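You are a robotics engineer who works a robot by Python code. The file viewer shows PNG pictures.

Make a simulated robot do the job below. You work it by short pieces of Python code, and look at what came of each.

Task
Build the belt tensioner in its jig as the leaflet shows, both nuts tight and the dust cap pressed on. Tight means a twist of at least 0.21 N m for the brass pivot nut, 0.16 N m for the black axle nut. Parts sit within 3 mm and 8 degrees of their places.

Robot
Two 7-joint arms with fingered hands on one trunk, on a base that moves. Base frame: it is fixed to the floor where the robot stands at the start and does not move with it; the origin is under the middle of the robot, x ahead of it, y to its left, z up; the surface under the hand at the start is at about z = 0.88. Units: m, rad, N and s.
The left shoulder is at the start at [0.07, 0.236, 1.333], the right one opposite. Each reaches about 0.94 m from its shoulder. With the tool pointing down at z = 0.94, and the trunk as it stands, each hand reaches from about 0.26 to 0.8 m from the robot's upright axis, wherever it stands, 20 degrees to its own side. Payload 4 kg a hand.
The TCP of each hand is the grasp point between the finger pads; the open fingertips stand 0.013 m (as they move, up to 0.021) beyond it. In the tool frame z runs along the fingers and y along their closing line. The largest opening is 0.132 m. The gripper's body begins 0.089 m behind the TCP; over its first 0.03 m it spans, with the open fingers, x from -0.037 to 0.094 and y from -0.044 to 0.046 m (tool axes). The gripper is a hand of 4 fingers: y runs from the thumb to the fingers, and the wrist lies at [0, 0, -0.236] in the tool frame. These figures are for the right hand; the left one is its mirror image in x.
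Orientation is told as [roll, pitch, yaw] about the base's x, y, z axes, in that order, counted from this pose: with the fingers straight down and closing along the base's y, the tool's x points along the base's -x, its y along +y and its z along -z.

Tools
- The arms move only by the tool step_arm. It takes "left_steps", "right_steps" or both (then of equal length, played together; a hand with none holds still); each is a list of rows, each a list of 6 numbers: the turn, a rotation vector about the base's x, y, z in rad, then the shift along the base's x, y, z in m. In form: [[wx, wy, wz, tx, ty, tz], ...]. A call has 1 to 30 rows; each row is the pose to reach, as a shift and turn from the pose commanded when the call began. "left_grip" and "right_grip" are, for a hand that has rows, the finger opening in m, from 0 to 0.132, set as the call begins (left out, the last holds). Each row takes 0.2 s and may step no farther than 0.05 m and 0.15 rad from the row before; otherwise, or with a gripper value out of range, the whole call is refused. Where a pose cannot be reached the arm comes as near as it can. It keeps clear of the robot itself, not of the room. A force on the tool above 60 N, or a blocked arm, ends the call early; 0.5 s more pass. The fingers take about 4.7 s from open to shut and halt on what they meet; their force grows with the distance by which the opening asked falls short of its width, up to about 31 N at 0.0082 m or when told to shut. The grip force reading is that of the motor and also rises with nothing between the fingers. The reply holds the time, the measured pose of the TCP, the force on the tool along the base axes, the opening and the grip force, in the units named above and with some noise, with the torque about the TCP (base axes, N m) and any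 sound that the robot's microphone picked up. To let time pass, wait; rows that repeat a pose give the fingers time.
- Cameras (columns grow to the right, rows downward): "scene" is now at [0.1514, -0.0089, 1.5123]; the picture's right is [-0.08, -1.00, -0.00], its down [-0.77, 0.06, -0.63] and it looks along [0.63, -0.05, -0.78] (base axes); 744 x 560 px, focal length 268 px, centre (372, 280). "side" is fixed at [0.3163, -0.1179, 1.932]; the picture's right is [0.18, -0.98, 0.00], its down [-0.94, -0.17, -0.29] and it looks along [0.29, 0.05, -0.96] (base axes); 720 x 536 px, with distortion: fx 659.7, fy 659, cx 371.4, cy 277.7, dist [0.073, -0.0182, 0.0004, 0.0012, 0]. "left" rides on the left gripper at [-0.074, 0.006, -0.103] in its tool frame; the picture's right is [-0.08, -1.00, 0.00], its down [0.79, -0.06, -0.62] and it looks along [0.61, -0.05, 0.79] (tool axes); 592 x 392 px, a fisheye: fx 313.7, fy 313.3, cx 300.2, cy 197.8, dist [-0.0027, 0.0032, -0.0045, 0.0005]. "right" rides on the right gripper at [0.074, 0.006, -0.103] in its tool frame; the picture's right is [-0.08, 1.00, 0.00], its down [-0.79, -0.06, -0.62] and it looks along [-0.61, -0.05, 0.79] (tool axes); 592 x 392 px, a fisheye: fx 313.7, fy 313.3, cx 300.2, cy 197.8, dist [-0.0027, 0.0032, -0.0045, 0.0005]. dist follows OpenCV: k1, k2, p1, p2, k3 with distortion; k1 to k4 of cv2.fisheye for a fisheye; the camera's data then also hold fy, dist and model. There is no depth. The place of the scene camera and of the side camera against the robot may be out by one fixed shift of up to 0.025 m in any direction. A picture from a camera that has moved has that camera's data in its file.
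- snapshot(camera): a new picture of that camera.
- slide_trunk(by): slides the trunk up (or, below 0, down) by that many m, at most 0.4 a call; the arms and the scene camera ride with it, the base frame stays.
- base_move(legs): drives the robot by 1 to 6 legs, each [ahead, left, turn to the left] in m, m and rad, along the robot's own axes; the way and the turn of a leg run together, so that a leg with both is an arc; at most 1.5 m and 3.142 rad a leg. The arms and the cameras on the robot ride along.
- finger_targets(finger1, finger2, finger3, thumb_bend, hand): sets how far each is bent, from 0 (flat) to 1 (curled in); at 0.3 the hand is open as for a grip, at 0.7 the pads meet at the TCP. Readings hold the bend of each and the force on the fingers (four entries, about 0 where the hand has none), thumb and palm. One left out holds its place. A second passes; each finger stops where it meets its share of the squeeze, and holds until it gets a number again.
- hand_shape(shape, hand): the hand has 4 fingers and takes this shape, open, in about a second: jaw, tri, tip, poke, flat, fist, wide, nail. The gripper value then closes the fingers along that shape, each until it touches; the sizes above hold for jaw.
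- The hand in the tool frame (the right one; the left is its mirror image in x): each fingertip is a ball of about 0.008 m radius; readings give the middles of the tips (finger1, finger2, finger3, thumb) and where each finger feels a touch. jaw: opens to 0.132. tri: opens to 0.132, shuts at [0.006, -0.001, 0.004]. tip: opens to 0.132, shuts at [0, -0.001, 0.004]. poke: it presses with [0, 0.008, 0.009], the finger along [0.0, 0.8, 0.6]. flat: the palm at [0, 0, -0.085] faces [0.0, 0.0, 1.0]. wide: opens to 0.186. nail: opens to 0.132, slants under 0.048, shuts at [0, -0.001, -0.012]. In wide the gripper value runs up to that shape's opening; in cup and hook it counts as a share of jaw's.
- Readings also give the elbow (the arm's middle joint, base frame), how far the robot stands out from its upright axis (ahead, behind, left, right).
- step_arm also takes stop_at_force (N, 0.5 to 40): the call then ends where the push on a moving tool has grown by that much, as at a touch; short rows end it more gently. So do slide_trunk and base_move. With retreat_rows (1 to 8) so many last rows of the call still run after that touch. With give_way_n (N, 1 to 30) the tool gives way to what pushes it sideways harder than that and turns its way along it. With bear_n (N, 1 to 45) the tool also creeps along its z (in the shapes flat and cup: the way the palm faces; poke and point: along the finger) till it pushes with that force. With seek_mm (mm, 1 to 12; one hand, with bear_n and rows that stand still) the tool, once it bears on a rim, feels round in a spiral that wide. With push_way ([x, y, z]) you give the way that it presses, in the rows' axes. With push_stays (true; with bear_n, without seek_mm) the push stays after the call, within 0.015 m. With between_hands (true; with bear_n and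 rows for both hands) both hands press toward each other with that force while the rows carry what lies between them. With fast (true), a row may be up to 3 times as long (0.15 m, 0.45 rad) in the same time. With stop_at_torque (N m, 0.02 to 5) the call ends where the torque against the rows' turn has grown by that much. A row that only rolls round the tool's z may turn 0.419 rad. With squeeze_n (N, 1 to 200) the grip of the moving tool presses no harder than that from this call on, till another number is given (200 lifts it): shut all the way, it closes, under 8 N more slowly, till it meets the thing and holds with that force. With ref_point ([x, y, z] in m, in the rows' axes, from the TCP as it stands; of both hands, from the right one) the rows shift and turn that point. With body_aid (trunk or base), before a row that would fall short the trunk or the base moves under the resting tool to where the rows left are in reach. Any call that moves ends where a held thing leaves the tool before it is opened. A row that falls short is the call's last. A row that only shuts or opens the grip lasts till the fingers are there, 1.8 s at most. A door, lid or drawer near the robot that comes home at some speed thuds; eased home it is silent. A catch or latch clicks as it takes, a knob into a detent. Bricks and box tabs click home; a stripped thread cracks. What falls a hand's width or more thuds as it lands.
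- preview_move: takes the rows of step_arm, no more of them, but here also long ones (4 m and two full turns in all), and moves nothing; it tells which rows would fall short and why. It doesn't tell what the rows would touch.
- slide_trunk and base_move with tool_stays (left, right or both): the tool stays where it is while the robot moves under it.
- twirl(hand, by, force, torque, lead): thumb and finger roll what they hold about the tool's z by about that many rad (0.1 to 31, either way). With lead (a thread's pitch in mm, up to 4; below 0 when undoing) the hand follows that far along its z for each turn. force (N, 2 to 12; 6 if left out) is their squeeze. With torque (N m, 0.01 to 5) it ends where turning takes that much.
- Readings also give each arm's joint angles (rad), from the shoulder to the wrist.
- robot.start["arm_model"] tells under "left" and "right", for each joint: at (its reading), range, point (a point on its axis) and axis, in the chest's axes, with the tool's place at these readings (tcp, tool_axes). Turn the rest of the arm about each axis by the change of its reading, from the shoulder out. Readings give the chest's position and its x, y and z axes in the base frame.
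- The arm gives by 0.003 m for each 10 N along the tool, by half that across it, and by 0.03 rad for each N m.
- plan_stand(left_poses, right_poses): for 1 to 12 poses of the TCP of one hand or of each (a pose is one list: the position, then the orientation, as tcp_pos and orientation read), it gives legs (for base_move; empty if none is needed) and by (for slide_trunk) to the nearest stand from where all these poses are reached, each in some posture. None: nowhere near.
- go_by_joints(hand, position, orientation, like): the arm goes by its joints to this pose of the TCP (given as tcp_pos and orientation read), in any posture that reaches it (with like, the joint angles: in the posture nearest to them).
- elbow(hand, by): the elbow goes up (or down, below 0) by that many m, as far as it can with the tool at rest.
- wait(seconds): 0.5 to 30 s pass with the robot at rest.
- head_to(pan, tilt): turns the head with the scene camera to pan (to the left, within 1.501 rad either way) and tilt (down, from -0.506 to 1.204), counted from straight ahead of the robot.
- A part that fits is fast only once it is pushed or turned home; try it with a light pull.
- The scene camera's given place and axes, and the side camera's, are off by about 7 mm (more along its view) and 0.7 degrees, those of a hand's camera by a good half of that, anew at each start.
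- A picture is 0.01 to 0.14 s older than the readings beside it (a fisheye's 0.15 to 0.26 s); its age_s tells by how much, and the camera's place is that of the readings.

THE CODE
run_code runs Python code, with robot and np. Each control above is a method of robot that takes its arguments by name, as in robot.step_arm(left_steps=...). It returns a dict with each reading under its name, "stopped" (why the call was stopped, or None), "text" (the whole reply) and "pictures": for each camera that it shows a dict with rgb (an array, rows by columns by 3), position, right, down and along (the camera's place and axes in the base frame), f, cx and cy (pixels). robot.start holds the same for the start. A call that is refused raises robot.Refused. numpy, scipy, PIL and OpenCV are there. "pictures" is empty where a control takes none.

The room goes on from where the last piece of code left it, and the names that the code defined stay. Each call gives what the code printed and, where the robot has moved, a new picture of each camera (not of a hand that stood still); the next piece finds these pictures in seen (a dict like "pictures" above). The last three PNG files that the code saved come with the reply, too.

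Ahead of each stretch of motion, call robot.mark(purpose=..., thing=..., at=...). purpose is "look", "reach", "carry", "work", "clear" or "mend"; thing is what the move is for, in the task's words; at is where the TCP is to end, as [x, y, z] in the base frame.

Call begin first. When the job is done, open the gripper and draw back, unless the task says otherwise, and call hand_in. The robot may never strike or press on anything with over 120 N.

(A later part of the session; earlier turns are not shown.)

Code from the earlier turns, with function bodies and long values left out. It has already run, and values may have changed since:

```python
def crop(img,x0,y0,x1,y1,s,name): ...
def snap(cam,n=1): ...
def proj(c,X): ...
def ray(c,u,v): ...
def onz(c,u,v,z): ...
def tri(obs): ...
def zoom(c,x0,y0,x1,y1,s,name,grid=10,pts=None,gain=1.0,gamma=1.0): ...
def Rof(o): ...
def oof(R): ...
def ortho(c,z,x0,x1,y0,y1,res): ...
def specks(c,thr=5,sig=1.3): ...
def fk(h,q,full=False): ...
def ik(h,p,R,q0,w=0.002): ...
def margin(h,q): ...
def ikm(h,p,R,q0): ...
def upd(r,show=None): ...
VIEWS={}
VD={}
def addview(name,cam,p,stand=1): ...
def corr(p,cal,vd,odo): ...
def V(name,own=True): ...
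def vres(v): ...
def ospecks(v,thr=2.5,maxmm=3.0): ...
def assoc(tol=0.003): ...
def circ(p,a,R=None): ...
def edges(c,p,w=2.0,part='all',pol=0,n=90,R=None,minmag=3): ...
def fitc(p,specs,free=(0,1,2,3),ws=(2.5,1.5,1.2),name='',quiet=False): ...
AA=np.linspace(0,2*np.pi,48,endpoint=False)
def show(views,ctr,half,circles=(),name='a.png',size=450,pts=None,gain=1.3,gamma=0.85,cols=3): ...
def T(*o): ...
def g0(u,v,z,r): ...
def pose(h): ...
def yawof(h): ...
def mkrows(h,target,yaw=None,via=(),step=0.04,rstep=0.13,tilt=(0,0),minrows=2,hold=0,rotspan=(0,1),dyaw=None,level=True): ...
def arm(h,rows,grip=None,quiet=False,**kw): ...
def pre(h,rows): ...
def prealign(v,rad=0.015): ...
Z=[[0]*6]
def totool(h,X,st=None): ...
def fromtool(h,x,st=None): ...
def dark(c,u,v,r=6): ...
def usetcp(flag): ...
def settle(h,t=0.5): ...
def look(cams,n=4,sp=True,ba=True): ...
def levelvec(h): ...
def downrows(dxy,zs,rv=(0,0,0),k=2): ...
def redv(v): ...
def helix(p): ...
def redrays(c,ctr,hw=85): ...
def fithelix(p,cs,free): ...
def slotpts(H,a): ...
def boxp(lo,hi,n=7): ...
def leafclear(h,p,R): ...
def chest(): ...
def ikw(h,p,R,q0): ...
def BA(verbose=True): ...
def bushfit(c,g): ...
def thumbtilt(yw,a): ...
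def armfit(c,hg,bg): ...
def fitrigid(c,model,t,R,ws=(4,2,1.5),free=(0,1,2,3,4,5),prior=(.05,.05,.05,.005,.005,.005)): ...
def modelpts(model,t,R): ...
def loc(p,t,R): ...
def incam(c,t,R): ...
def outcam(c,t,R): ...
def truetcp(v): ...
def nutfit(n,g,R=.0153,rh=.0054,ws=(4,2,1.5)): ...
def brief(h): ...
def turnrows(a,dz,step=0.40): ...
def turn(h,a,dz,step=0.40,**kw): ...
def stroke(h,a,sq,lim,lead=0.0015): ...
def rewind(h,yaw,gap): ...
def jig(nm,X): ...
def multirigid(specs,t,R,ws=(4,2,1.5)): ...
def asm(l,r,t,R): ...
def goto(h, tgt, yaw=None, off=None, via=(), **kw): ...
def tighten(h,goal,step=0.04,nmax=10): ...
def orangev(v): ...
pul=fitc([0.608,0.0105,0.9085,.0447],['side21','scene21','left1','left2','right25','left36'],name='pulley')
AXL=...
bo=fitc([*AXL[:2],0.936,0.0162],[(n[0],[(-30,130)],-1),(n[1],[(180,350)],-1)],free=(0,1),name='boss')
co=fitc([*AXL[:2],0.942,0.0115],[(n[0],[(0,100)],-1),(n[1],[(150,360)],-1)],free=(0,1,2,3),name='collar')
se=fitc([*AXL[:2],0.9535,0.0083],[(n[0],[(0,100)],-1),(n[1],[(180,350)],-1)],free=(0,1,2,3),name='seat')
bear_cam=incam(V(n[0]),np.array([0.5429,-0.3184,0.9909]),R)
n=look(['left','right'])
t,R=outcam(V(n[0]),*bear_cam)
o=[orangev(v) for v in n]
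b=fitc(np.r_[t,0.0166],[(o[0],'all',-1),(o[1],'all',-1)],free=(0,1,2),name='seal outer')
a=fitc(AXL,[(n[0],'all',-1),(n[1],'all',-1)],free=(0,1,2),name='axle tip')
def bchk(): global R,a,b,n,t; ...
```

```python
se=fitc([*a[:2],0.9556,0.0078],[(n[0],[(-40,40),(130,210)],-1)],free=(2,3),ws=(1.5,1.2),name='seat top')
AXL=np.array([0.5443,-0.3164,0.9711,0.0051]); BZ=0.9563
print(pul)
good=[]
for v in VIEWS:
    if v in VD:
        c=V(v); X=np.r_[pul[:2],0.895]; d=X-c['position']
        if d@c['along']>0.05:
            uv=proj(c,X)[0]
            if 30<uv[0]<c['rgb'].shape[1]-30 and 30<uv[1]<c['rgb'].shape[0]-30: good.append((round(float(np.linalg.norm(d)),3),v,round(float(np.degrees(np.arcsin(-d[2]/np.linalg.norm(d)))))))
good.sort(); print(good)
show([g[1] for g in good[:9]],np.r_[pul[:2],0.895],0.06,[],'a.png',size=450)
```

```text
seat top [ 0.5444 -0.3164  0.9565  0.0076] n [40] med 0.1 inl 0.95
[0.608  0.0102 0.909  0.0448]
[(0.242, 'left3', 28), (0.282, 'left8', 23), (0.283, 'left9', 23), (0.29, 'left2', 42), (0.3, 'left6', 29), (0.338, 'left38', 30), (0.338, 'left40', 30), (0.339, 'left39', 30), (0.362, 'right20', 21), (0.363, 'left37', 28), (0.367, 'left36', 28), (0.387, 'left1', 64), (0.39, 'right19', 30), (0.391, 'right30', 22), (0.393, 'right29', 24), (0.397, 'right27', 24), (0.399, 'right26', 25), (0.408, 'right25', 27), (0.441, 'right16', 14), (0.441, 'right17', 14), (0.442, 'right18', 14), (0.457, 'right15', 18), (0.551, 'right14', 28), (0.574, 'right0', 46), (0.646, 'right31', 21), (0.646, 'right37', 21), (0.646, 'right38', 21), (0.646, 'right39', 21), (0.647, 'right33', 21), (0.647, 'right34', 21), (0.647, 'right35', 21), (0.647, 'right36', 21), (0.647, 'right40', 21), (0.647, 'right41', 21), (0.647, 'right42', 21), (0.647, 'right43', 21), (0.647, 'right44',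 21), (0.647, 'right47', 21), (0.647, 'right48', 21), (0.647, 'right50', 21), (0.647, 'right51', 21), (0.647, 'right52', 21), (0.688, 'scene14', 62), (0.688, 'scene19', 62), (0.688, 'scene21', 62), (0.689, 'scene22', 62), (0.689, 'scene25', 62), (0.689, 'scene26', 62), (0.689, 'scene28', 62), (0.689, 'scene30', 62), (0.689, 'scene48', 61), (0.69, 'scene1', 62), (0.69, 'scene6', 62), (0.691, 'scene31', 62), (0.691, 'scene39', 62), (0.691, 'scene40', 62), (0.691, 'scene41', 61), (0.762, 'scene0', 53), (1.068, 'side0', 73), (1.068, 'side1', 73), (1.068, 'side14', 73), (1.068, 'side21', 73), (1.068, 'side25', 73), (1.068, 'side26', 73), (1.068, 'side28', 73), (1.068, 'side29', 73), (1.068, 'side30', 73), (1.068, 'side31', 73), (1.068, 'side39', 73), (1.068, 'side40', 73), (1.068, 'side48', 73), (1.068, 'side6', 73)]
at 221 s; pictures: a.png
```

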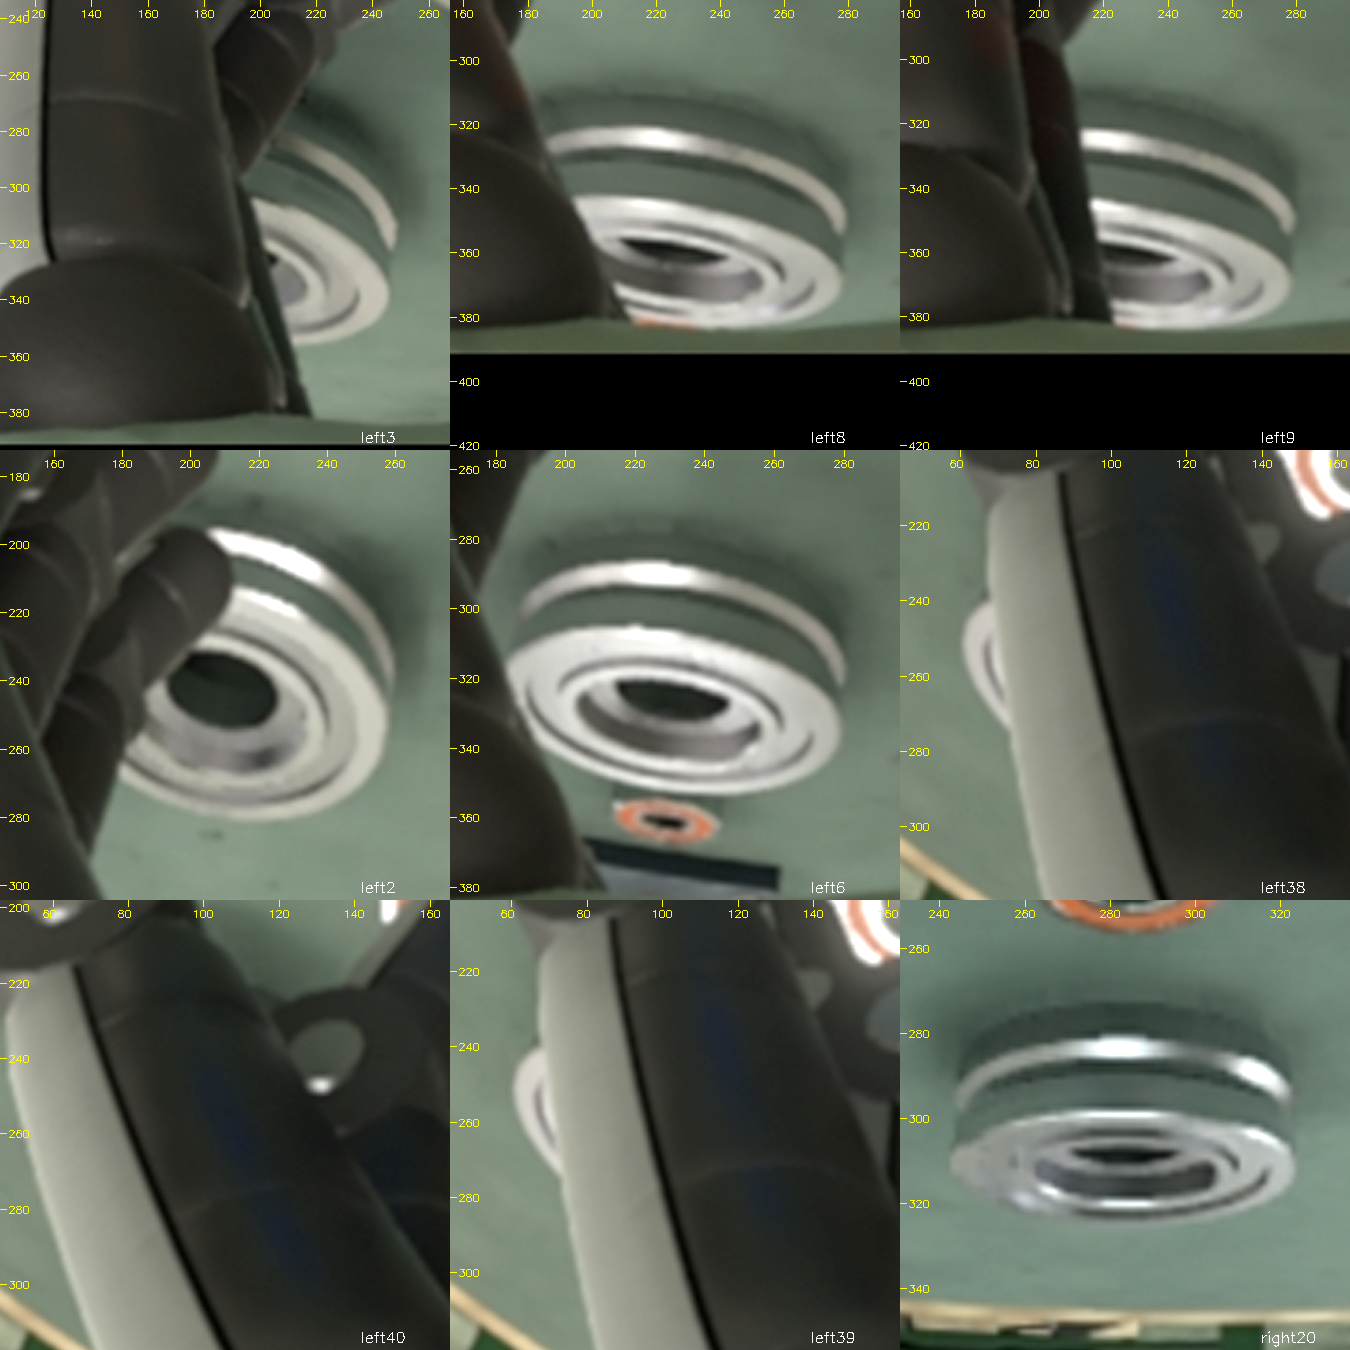

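```python
off=VD['left52'][3:]*0.5
Rg=Rof([0,0,1.394])
tgt=np.r_[pul[:2],0.8990]-Rg@[0,-0.0015,0]
p0=truetcp('left52')
robot.mark(purpose='clear',thing='bearing',at=[float(p0[0]),float(p0[1]),1.0])
arm('left',Z,grip=0.054,quiet=True); brief('left')
robot.mark(purpose='reach',thing='pulley',at=[float(x) for x in tgt])
hov=tgt+[0,0,0.032]
rows=goto('left',hov,1.394,off,via=[[p0[0],p0[1],1.035],[tgt[0],tgt[1]-0.005,1.01]],step=0.036)
print(pose('left')[0]+np.array(rows)[:,3:]); r=pre('left',rows)
if 'every row' in r['text']:
    arm('left',rows,grip=0.114,quiet=True); brief('left'); settle('left'); n=look(['left'])
    pt=fitc(pul,[(n[0],'all',-1),('left6','far',-1),('right20','far',-1)],free=(0,1,2,3),name='pulley top')
    show(n,np.r_[pul[:2],0.9],0.06,[pt],'a.png',size=900)
```

```text
{'tcp_pos': [0.5445, -0.3142, 0.9582], 'orientation': [0.009, 0.003, 1.396], 'contact_force': [0.3, -0.3, 0.3], 'wrist_torque': [0.02, 0.02, 0.0], 'finger_gap': 0.0566, 'finger forces': [0.1, 0.0, 0.0, 0.0, 0.0, 0.0]} q7 0.255 t 223.0 None []
[[ 0.5446 -0.3134  0.969 ]
 [ 0.5464 -0.3041  0.9913]
 [ 0.5515 -0.2776  1.0112]
 [ 0.5577 -0.2456  1.0204]
 [ 0.5641 -0.2125  1.0238]
 [ 0.5706 -0.1792  1.0238]
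 [ 0.5771 -0.1459  1.0217]
 [ 0.5835 -0.1129  1.0176]
 [ 0.5898 -0.0802  1.011 ]
 [ 0.5959 -0.0485  1.0007]
 [ 0.6014 -0.0193  0.9844]
 [ 0.6054  0.0029  0.9594]
 [ 0.6066  0.0099  0.939 ]
 [ 0.6066  0.0108  0.9309]]
14 rows: every row is in reach
left fingertips at the last pose, as now bent (base frame): [[0.576, 0.039, 0.926], [0.57, 0.017, 0.926], [0.568, -0.006, 0.926], [0.644, 0.003, 0.927]]
{'tcp_pos': [0.6063, 0.0109, 0.9311], 'orientation': [-0.004, -0.007, 1.392], 'contact_force': [0.2, -0.2, -0.5], 'wrist_torque': [-0.03, -0.02, 0.03], 'finger_gap': 0.1145, 'finger forces': [0.0, 0.1, 0.0, 0.0, 0.0, 0.0]} q7 -0.271 t 226.8 None []
settle [0.6063, 0.0109, 0.9311] [0.6061, 0.0109, 0.931] [-0.004, -0.007, 1.392] [-0.004, -0.007, 1.392] F [-0.27, 0.1, 0.09] [0.3, 0.1, -0.3]
chi2 1561 dof 4327 zt 0.88 L [-1.3  1.7 -2.3 -1.8 -0.2 -3.1] R [-3.3 -1.8  0.9 -1.8  4.5  3.9]
left53 9 rms 0.41 vd [-0.3  0.9  1.8  0.5  0.3 -0.5]
pulley top [0.608  0.0109 0.9104 0.0446] n [87, 37, 28] med 0.21 inl 0.77
at 227 s; pictures: scene, left, side, a.png
```

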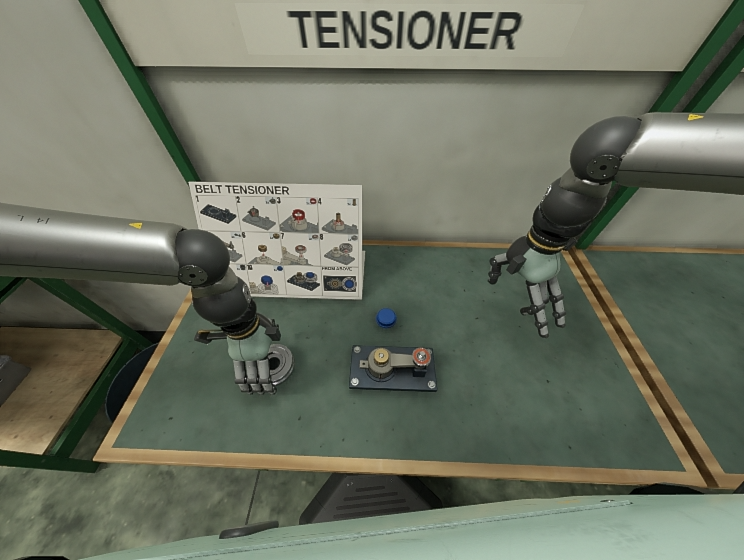

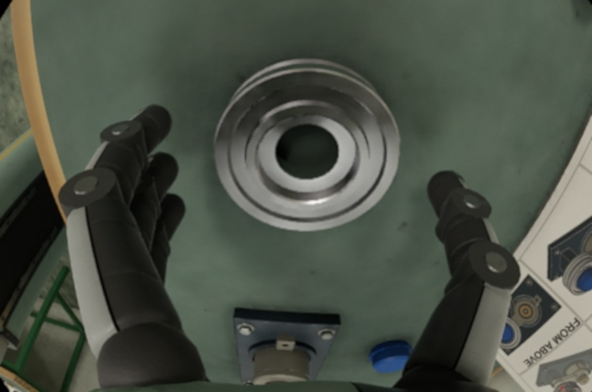

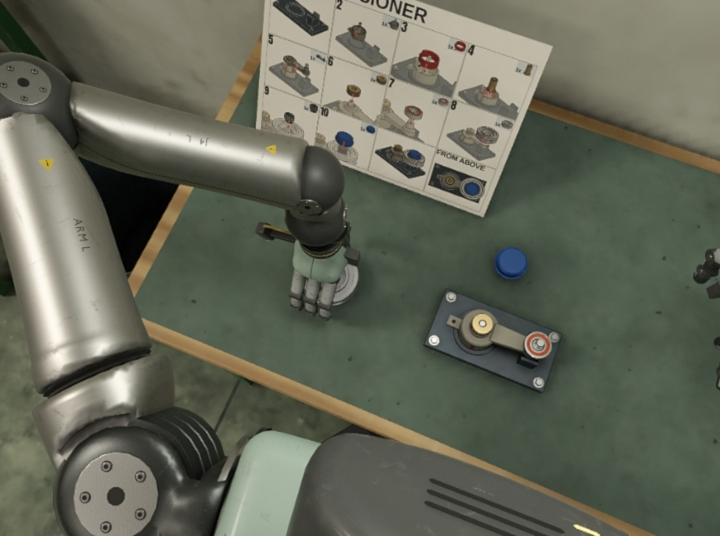

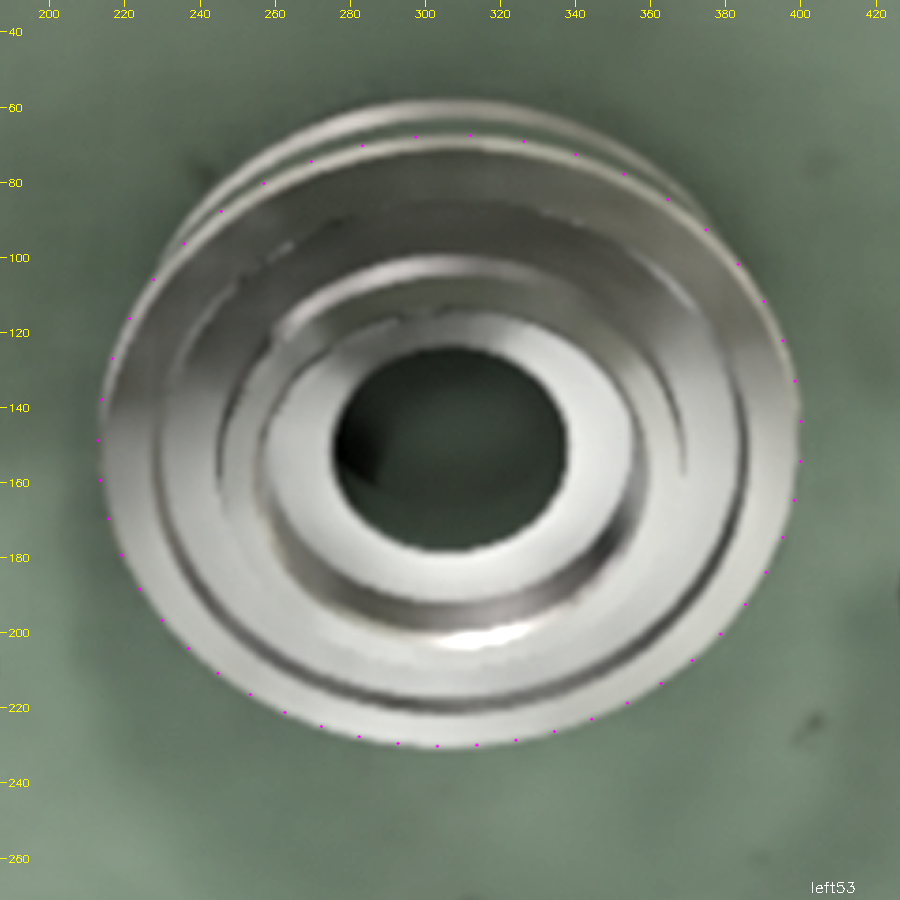

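```python
ph=fitc([*pt[:2],0.903,0.015],[(n[0],'all',1),('left6','all',1),('left2','all',1)],free=(0,1,2,3),ws=(5,3,1.5),name='hole')
ph2=fitc([*pt[:2],0.903,0.015],[(n[0],'all',1)],free=(2,3),ws=(5,3,1.5),name='hole conc')
pr=fitc([*pt[:2],ph2[2],0.0235],[(n[0],'far',-1)],free=(3,),ws=(3,1.5),name='recess floor')
tgt=np.r_[pt[:2],0.8992]-Rg@[0,-0.0015,0]
d=tgt-truetcp(n[0]); print(d, levelvec('left'))
arm('left',downrows(d[:2],[0.008,0.02,0.028,-d[2]],rv=levelvec('left')*0.6),grip=0.104,quiet=True); brief('left')
arm('left',Z*2,grip=0.0,squeeze_n=22,quiet=False)
settle('left'); n=look(['left'])
pt2=fitc(pt,[(n[0],'all',-1)],free=(0,1,2),name='pulley top'); ph3=fitc(ph2,[(n[0],'all',1)],free=(0,1,2),name='hole')
show(n,np.r_[pul[:2],0.9],0.065,[pt2,ph3],'a.png',size=900)
```

```text
hole [0.608  0.0099 0.9006 0.0157] n [90, 57, 77] med 0.15 inl 0.88
hole conc [0.608  0.0109 0.9024 0.0155] n [90] med 0.08 inl 1.0
recess floor [0.608  0.0109 0.9024 0.0239] n [45] med 0.11 inl 0.98
[-0.     -0.0001 -0.0313] [-0.0062  0.0052  0.    ]
{'tcp_pos': [0.6074, 0.0084, 0.8999], 'orientation': [-0.001, 0.003, 1.393], 'contact_force': [-0.1, -0.4, -0.4], 'wrist_torque': [0.02, -0.02, 0.0], 'finger_gap': 0.1045, 'finger forces': [0.1, 0.0, 0.0, 0.0, 0.0, 0.1]} q7 -0.309 t 228.6 None []
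time_s: 230.8 | left_tcp_pos: [0.6079, 0.008, 0.8995] | left_orientation: [-0.002, 0.001, 1.392] | left_contact_force: [1.1, -0.9, -0.1] | left_mean force: [0.03, -0.12, 0.01] | left_wrist_torque: [0.02, -0.01, 0.0] | left_finger_gap: 0.0766 | left_gripper_force: 22.3 | left_shape: jaw | left_bend: [0.48, 0.45, 0.49, 0.46] | left_finger forces: [7.6, 8.2, 7.2, 0.0, 24.0, 0.1] | left_fingertips: [[-0.0224, 0.0436, 0.0051], [0.0003, 0.0489, 0.0052], [0.0229, 0.0442, 0.005], [-0.0007, -0.0527, 0.003]] | left_touch: [[-0.0209, 0.0391, 0.0048], [0.0007, 0.0443, 0.0049], [0.0205, 0.0384, 0.0053], [-0.0001, -0.0458, 0.001]] | left_joint angles: [1.721, 0.702, -2.194, 2.133, -1.056, -0.175, -0.309] | left joints allow a turn about the tool's z of: [2.793, -3.316] | robot x, y, heading: [0.1872, -0.1556, -0.089] | chest position: [0.191, -0.1565, 1.3309]
settle [0.6079, 0.008, 0.8995] [0.6079, 0.008, 0.8995] [-0.002, 0.001, 1.392] [-0.002, 0.001, 1.392] F [0.94, 0.24, -0.02] [1.2, -1.1, -1.0]
chi2 1575 dof 4339 zt 0.88 L [-1.3  1.7 -2.3 -1.9 -0.2 -3.1] R [-3.3 -1.9  1.  -1.8  4.5  3.9]
left54 6 rms 0.25 vd [-0.6  0.9  0.9 -0.9  1.  -0. ]
pulley top [0.6085 0.011  0.9103 0.0446] n [82] med 0.15 inl 0.89
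hole [0.6085 0.0114 0.9027 0.0155] n [90] med 0.09 inl 0.99
at 231 s; pictures: scene, left, side, a.png
```

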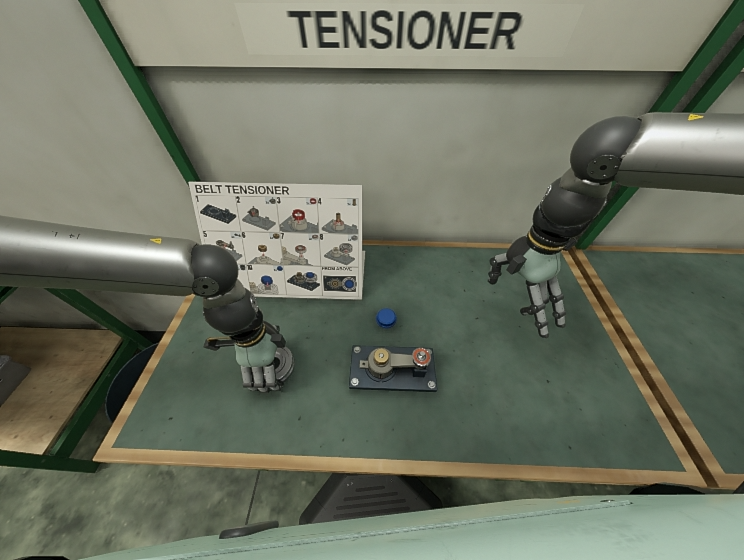

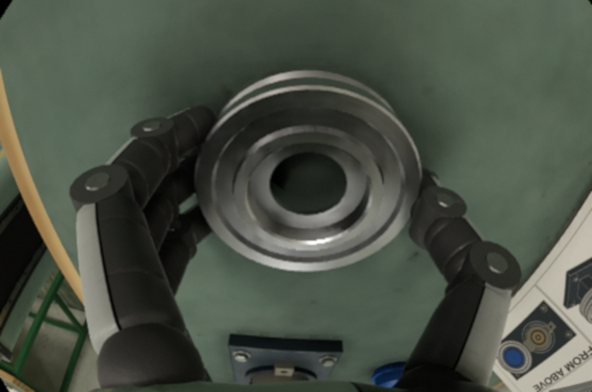

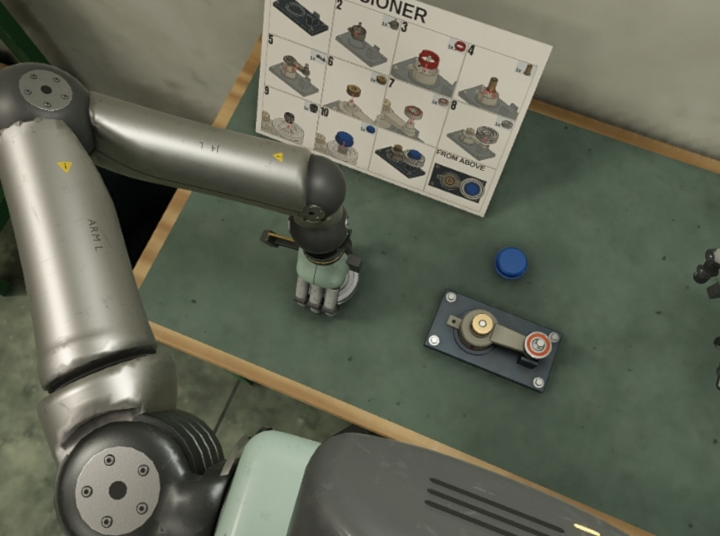

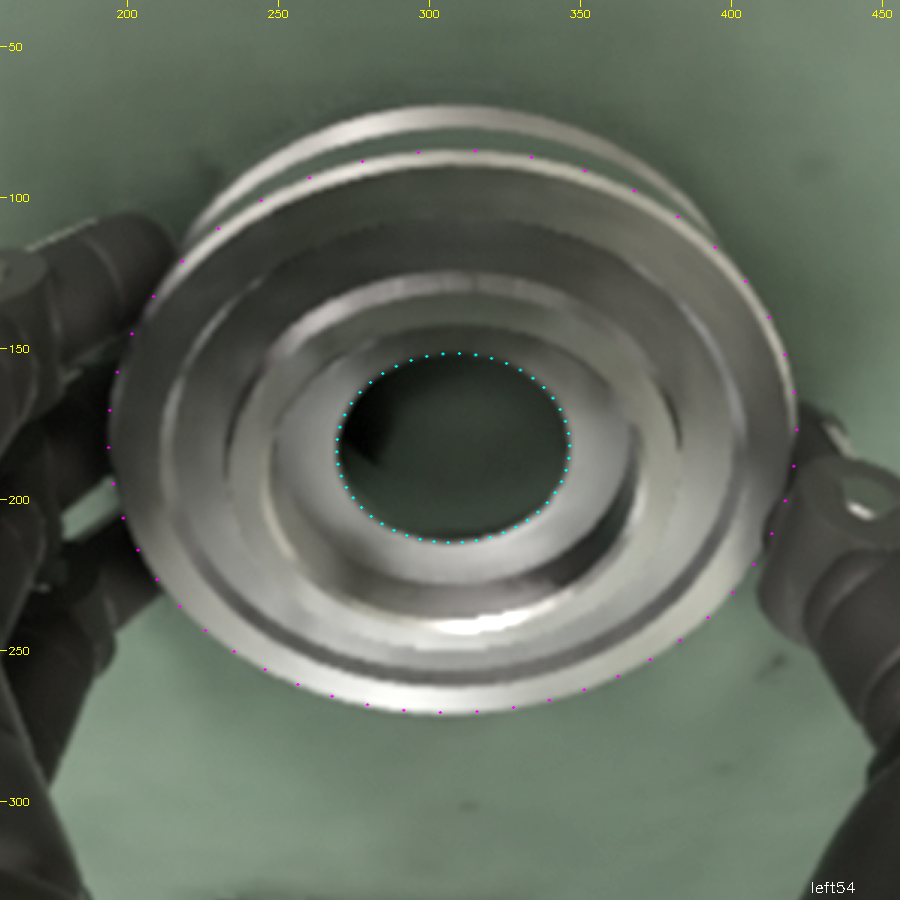

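```python
off=VD[n[0]][3:]*0.5
pc=np.array([0.6085,0.0112,0.9104]); pul_cam=incam(V(n[0]),pc,np.eye(3))
PM=[(np.array([0,0,0,0.0446]),'all',-1),(np.array([0,0,-0.008,0.0155]),'all',1)]
p0=truetcp(n[0]); d=pc-p0; print(d)
tgt=np.r_[AXL[:2]-d[:2],0.996]
robot.mark(purpose='carry',thing='pulley',at=[float(tgt[0]),float(tgt[1]),0.958])
rows=goto('left',tgt,1.394,off,via=[[p0[0],p0[1],1.04],[tgt[0],tgt[1]+0.003,1.04]],step=0.036)
print(pose('left')[0]+np.array(rows)[:,3:]); r=pre('left',rows)
def pchk(ax=False,half=0.065):
    global n,t,R,a
    settle('left'); n=look(['left','right'])
    t,R=outcam(V(n[0]),*pul_cam); print('pulley pred',t,R[:,2],truetcp(n[0]))
    t,R=fitrigid(V(n[0]),PM,t,R)
    t2,R2=multirigid([(n[0],*PM[0]),(n[0],*PM[1]),(n[1],*PM[0])],t,R); print('both',t2,R2[:,2],'bottom',t2+R2@[0,0,-.0304])
    a=fitc(AXL,[(n[0],'all',-1)],free=(0,1),name='axle tip') if ax else AXL
    show(n,t,half,[circ([*t,.0446],AA,R),circ([*(t+R@[0,0,-.008]),.0155],AA,R),a,np.r_[AXL[:2],0.9558,0.0166]],'a.png',size=650)
if 'every row' in r['text']:
    arm('left',rows,quiet=True); brief('left'); pchk()
```

```text
[0.0015 0.0022 0.0109]
[[ 0.6078  0.0078  0.9102]
 [ 0.6072  0.0053  0.9341]
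 [ 0.6053 -0.004   0.9661]
 [ 0.6017 -0.0216  0.9942]
 [ 0.5966 -0.0467  1.0155]
 [ 0.5907 -0.0765  1.0293]
 [ 0.5843 -0.1085  1.0368]
 [ 0.5779 -0.1411  1.0398]
 [ 0.5714 -0.1739  1.0398]
 [ 0.5649 -0.2067  1.0386]
 [ 0.5585 -0.2395  1.0357]
 [ 0.5521 -0.2718  1.0301]
 [ 0.5462 -0.3026  1.0187]
 [ 0.5435 -0.3172  1.0038]
 [ 0.5432 -0.3191  0.996 ]]
15 rows: every row is in reach
left fingertips at the last pose, as now bent (base frame): [[0.502, -0.287, 0.991], [0.493, -0.309, 0.991], [0.494, -0.332, 0.991], [0.593, -0.326, 0.993]]
{'tcp_pos': [0.5424, -0.3169, 0.9952], 'orientation': [-0.001, 0.002, 1.392], 'contact_force': [0.6, 0.1, -2.7], 'wrist_torque': [0.03, 0.01, 0.04], 'finger_gap': 0.077, 'finger forces': [7.7, 8.3, 7.3, 0.1, 23.1, 0.0]} q7 0.284 t 235.2 None []
settle [0.5424, -0.3169, 0.9952] [0.5425, -0.317, 0.9953] [-0.001, 0.002, 1.392] [-0.003, 0.003, 1.394] F [-0.17, 0.45, -3.61] [-0.2, 0.4, -4.6]
chi2 1606 dof 4409 zt 0.88 L [-1.3  1.6 -2.3 -1.9 -0.2 -3.1] R [-3.3 -1.9  1.  -1.8  4.5  3.9]
left55 11 rms 0.24 vd [ 1.2  0.4 -0.5 -0.3 -0.8 -0.3]
right55 24 rms 0.12 vd [ 0.1  0.3  0.1  0.5 -0.1  0.1]
pulley pred [ 0.5437 -0.3157  1.0059] [-0.0011  0.0002  1.    ] [ 0.5422 -0.3178  0.995 ]
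rigid [ 0.5435 -0.3154  1.006 ] axis [0.0008 0.0085 1.    ] yaw 3.16 med 0.17 [64, 90]
med 0.24 [76, 90, 66]
both [ 0.5434 -0.3161  1.0052] [0.0024 0.0071 1.    ] bottom [ 0.5434 -0.3163  0.9748]
at 236 s; pictures: scene, left, side, a.png
```

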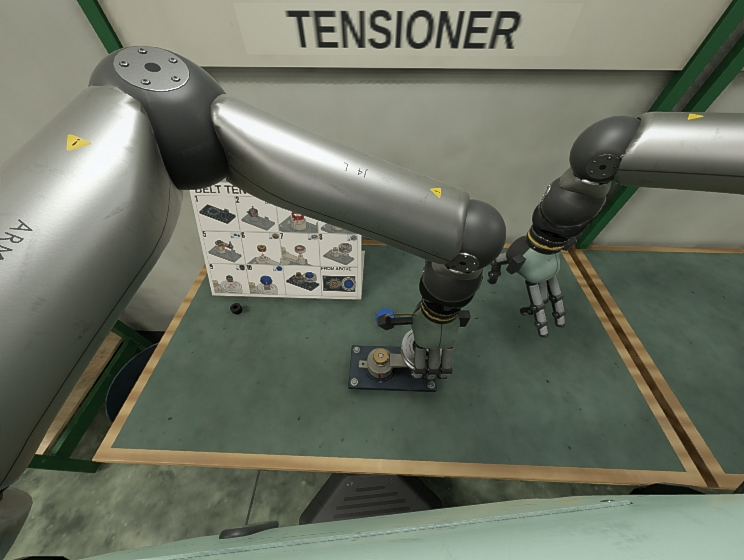

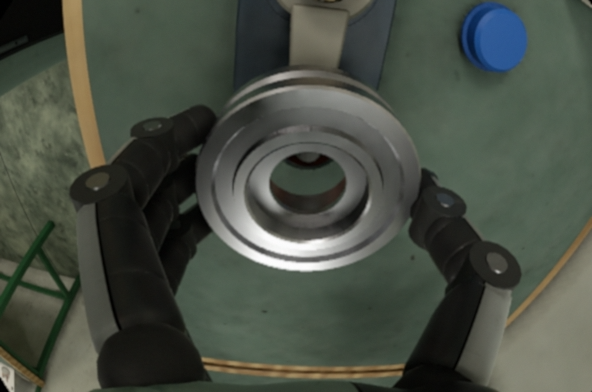

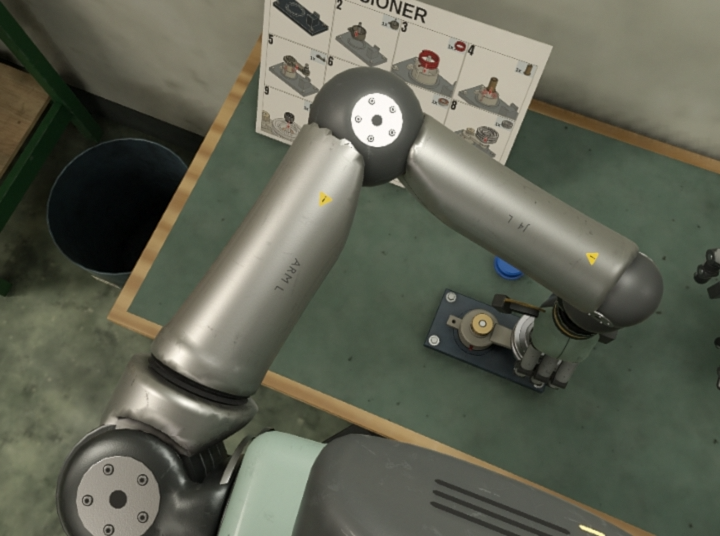

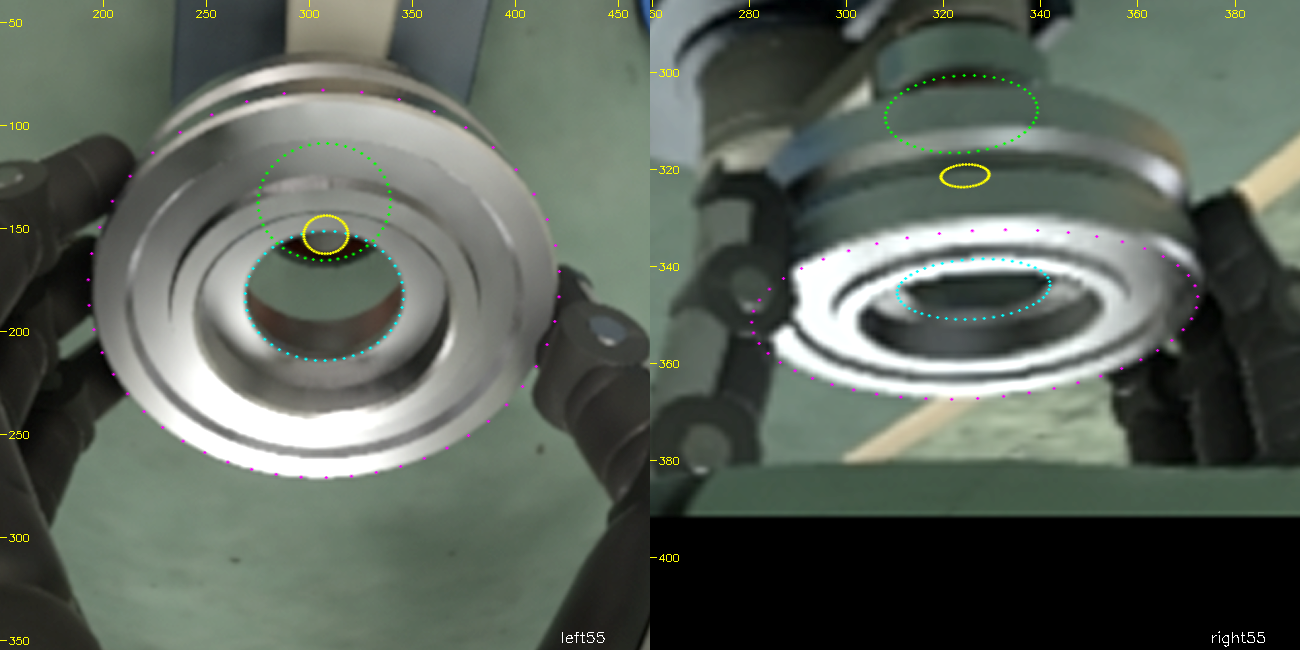

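```python
arm('left',downrows([0.0007,-0.0006],[0.003,0.008,0.013,0.0165],rv=(0.003,-0.001,0)),stop_at_force=4,quiet=True); brief('left')
pchk(True)
```

```text
{'tcp_pos': [0.5424, -0.3178, 0.9798], 'orientation': [-0.003, 0.001, 1.394], 'contact_force': [-0.2, -0.2, -3.1], 'wrist_torque': [0.01, -0.03, 0.02], 'finger_gap': 0.077, 'finger forces': [7.7, 8.2, 7.3, 0.0, 23.3, 0.0]} q7 0.279 t 236.9 None []
settle [0.5424, -0.3178, 0.9798] [0.5422, -0.3179, 0.98] [-0.003, 0.001, 1.394] [-0.002, 0.001, 1.391] F [-0.36, -0.03, -3.65] [0.4, -0.5, -4.3]
chi2 1637 dof 4481 zt 0.88 L [-1.2  1.6 -2.4 -1.9 -0.2 -3.1] R [-3.3 -1.9  1.  -1.8  4.5  3.9]
left56 10 rms 0.17 vd [ 0.8  0.3  2.1  0.   0.6 -0.5]
right56 26 rms 0.13 vd [ 0.1  0.3  0.2  0.5 -0.2  0. ]
pulley pred [ 0.5437 -0.3152  0.9904] [-0.0006 -0.0015  1.    ] [ 0.5422 -0.3173  0.9795]
rigid [ 0.5435 -0.3156  0.9897] axis [0.0015 0.0074 1.    ] yaw 0.2 med 0.13 [74, 90]
med 0.18 [77, 90, 66]
both [ 0.5435 -0.3156  0.9897] [0.0028 0.0071 1.    ] bottom [ 0.5434 -0.3158  0.9593]
axle tip [ 0.5445 -0.3165  0.9711  0.0051] n [90] med 0.2 inl 0.88
at 237 s; pictures: scene, left, side, a.png
```

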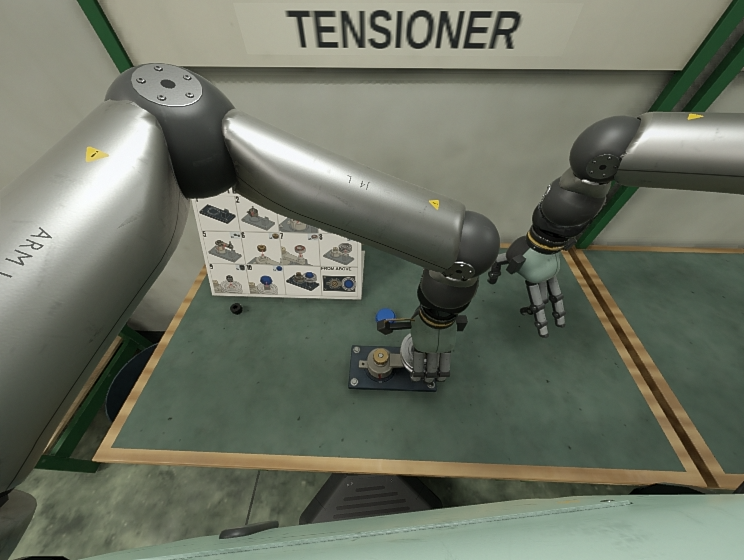

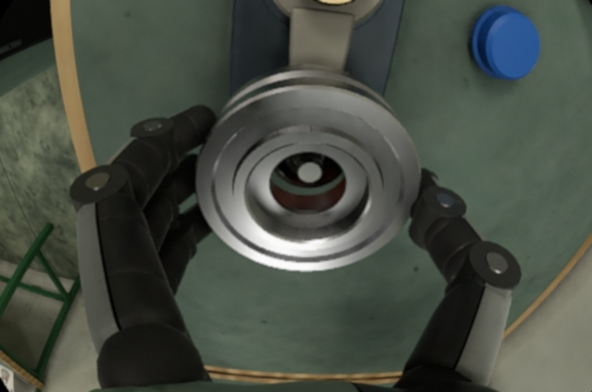

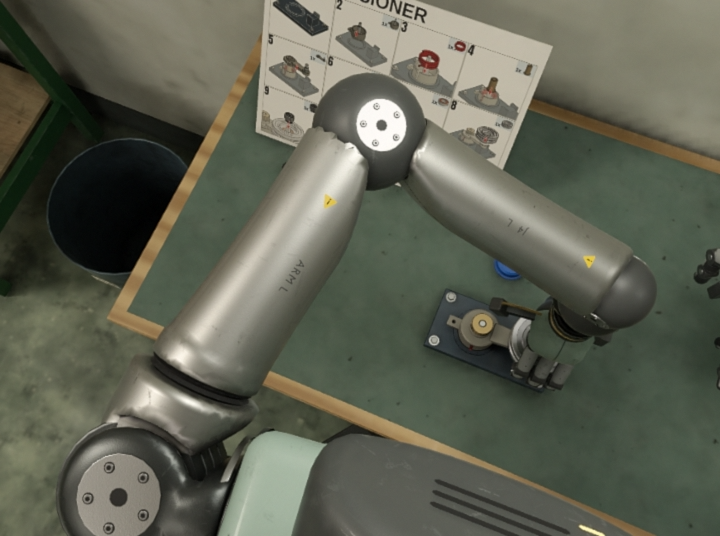

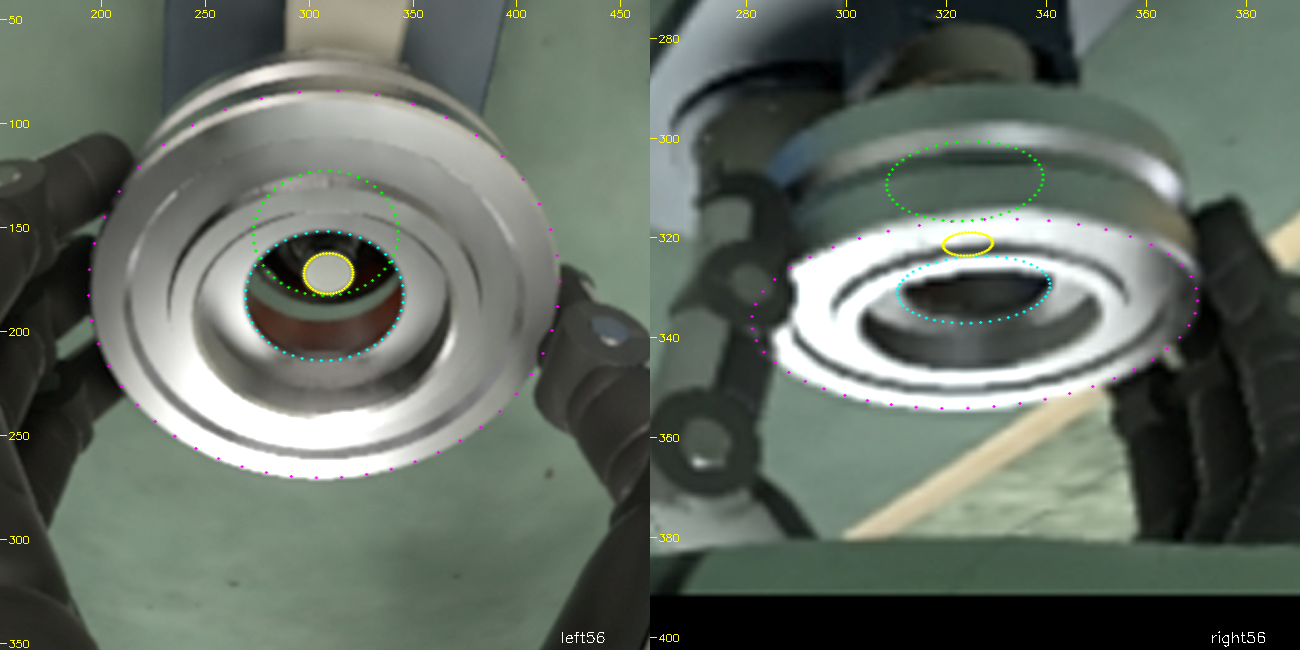

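```python
arm('left',downrows([0.0009,-0.0009],[0.0005,0.0018,0.003,0.0045,0.006,0.008,0.010,0.012,0.014,0.016,0.018,0.020,0.0215,0.023,0.0245,0.026],rv=(0.001,0,0),k=1),stop_at_force=5,quiet=True); brief('left')
pchk(True)
```

```text
{'tcp_pos': [0.5433, -0.318, 0.9583], 'orientation': [0.0, -0.006, 1.393], 'contact_force': [0.4, 0.7, -2.9], 'wrist_torque': [0.01, 0.0, -0.02], 'finger_gap': 0.077, 'finger forces': [8.0, 8.4, 7.3, 0.0, 23.4, 0.0]} q7 0.264 t 241.1 stopped in row 16 (left hand): the force on the tool changed by as much as was asked; the commanded pose now lies on the row's line, as far along as the tool got []
settle [0.5433, -0.318, 0.9583] [0.5433, -0.318, 0.9583] [0.0, -0.006, 1.393] [0.001, -0.008, 1.396] F [0.35, 1.22, -3.21] [-0.1, 0.9, -3.3]
chi2 1670 dof 4553 zt 0.88 L [-1.2  1.6 -2.3 -1.9 -0.1 -3. ] R [-3.3 -1.9  1.  -1.8  4.5  3.9]
left57 12 rms 0.24 vd [ 0.3 -1.4 -2.1 -0.3 -0.8 -0.4]
right57 24 rms 0.12 vd [ 0.2  0.4  0.   0.5 -0.2  0.1]
pulley pred [ 0.5445 -0.3168  0.9688] [-0.0009 -0.0105  0.9999] [ 0.543  -0.3188  0.9579]
rigid [ 0.5442 -0.3155  0.9702] axis [ 0.0009 -0.0034  1.    ] yaw 3.86 med 0.16 [75, 90]
med 0.19 [78, 90, 70]
both [ 0.5442 -0.317   0.9681] [ 0.0021 -0.0005  1.    ] bottom [ 0.5441 -0.317   0.9377]
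axle tip [ 0.5442 -0.3171  0.9711  0.0051] n [90] med 0.11 inl 0.99
at 242 s; pictures: scene, left, side, a.png
```

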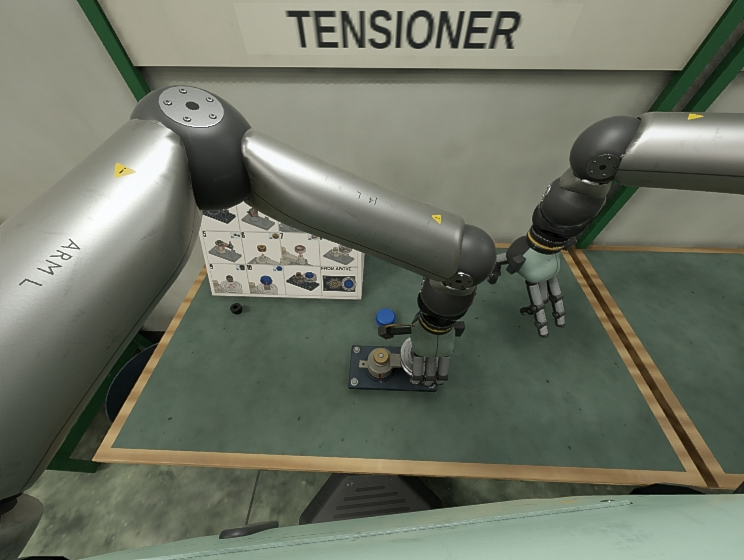

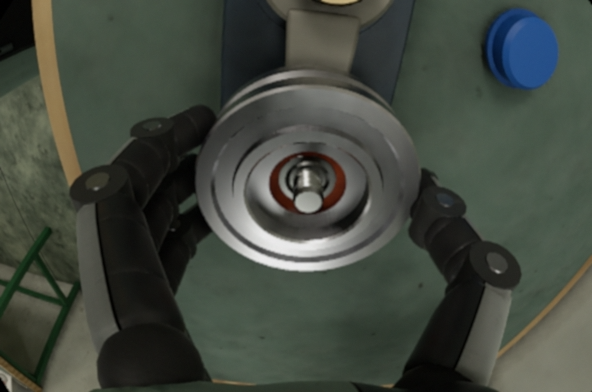

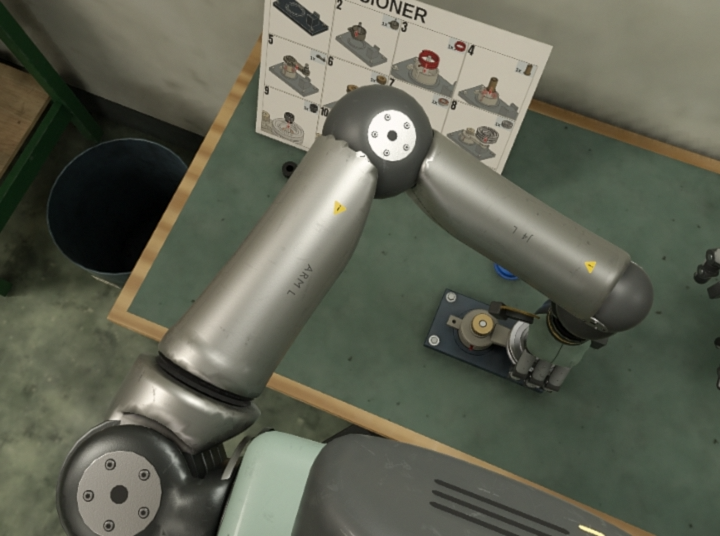

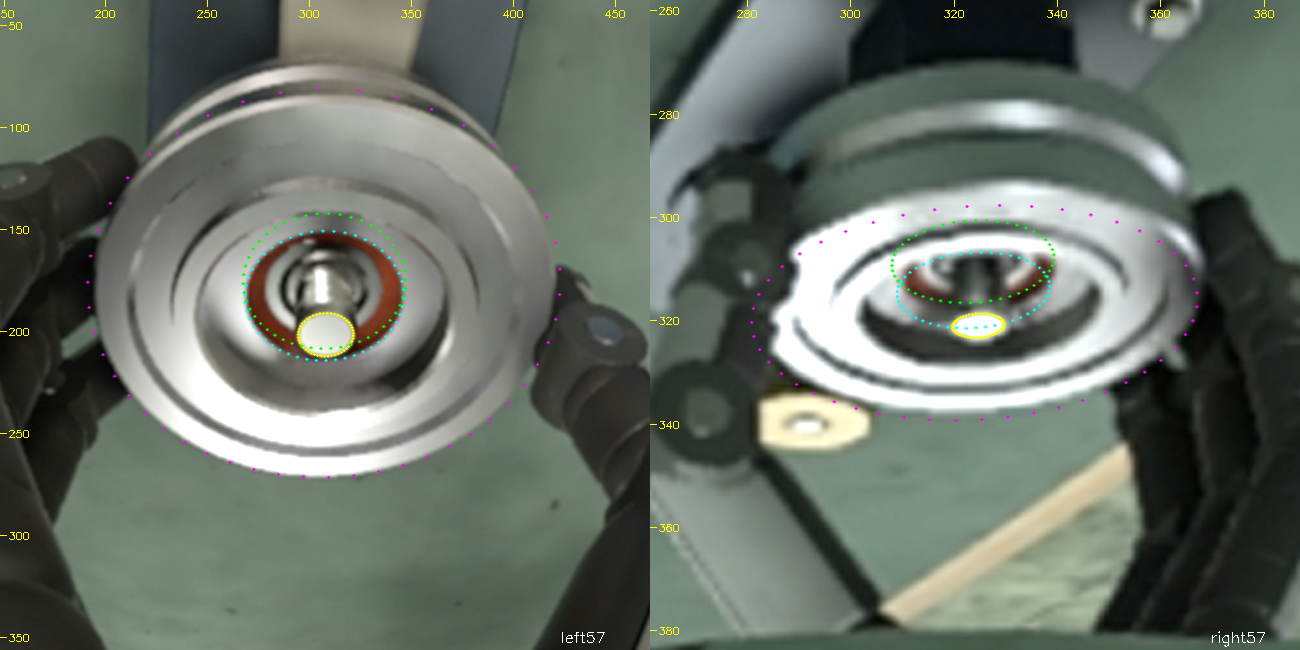

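```python
robot.mark(purpose='work',thing='pulley',at=[0.543,-0.318,0.957])
arm('left',[[0,0,0,0,0.0003,-0.002],[0,0,0,0,0.0003,-0.004],[0,0,0,0,0.0003,-0.005]],quiet=True); brief('left')
pchk(True)
```

```text
{'tcp_pos': [0.542, -0.3187, 0.9583], 'orientation': [-0.001, -0.007, 1.396], 'contact_force': [0.3, 2.3, 9.9], 'wrist_torque': [0.0, 0.08, 0.03], 'finger_gap': 0.0769, 'finger forces': [8.1, 8.3, 7.4, 0.1, 24.1, 0.0]} q7 0.262 t 242.4 None []
settle [0.542, -0.3187, 0.9583] [0.542, -0.3187, 0.9583] [-0.001, -0.007, 1.396] [-0.001, -0.007, 1.396] F [0.62, 1.64, 9.29] [0.9, 2.1, 9.0]
chi2 1700 dof 4621 zt 0.88 L [-1.2  1.6 -2.2 -1.8 -0.2 -3. ] R [-3.3 -1.9  1.1 -1.8  4.5  3.9]
left58 11 rms 0.24 vd [-0.3 -0.8 -1.1  0.7 -0.1 -1.2]
right58 23 rms 0.11 vd [-0.1  0.1  0.2  0.5 -0.2  0. ]
pulley pred [ 0.5442 -0.3168  0.9679] [-0.0021 -0.0086  1.    ] [ 0.5427 -0.3188  0.9571]
rigid [ 0.544  -0.3163  0.9689] axis [-0.0008  0.0012  1.    ] yaw 4.56 med 0.1 [31, 90]
med 0.2 [83, 90, 69]
both [ 0.5439 -0.317   0.9679] [-0.0003  0.0049  1.    ] bottom [ 0.5439 -0.3171  0.9375]
axle tip [ 0.5439 -0.3171  0.9711  0.0051] n [90] med 0.1 inl 1.0
at 243 s; pictures: scene, side, a.png
```

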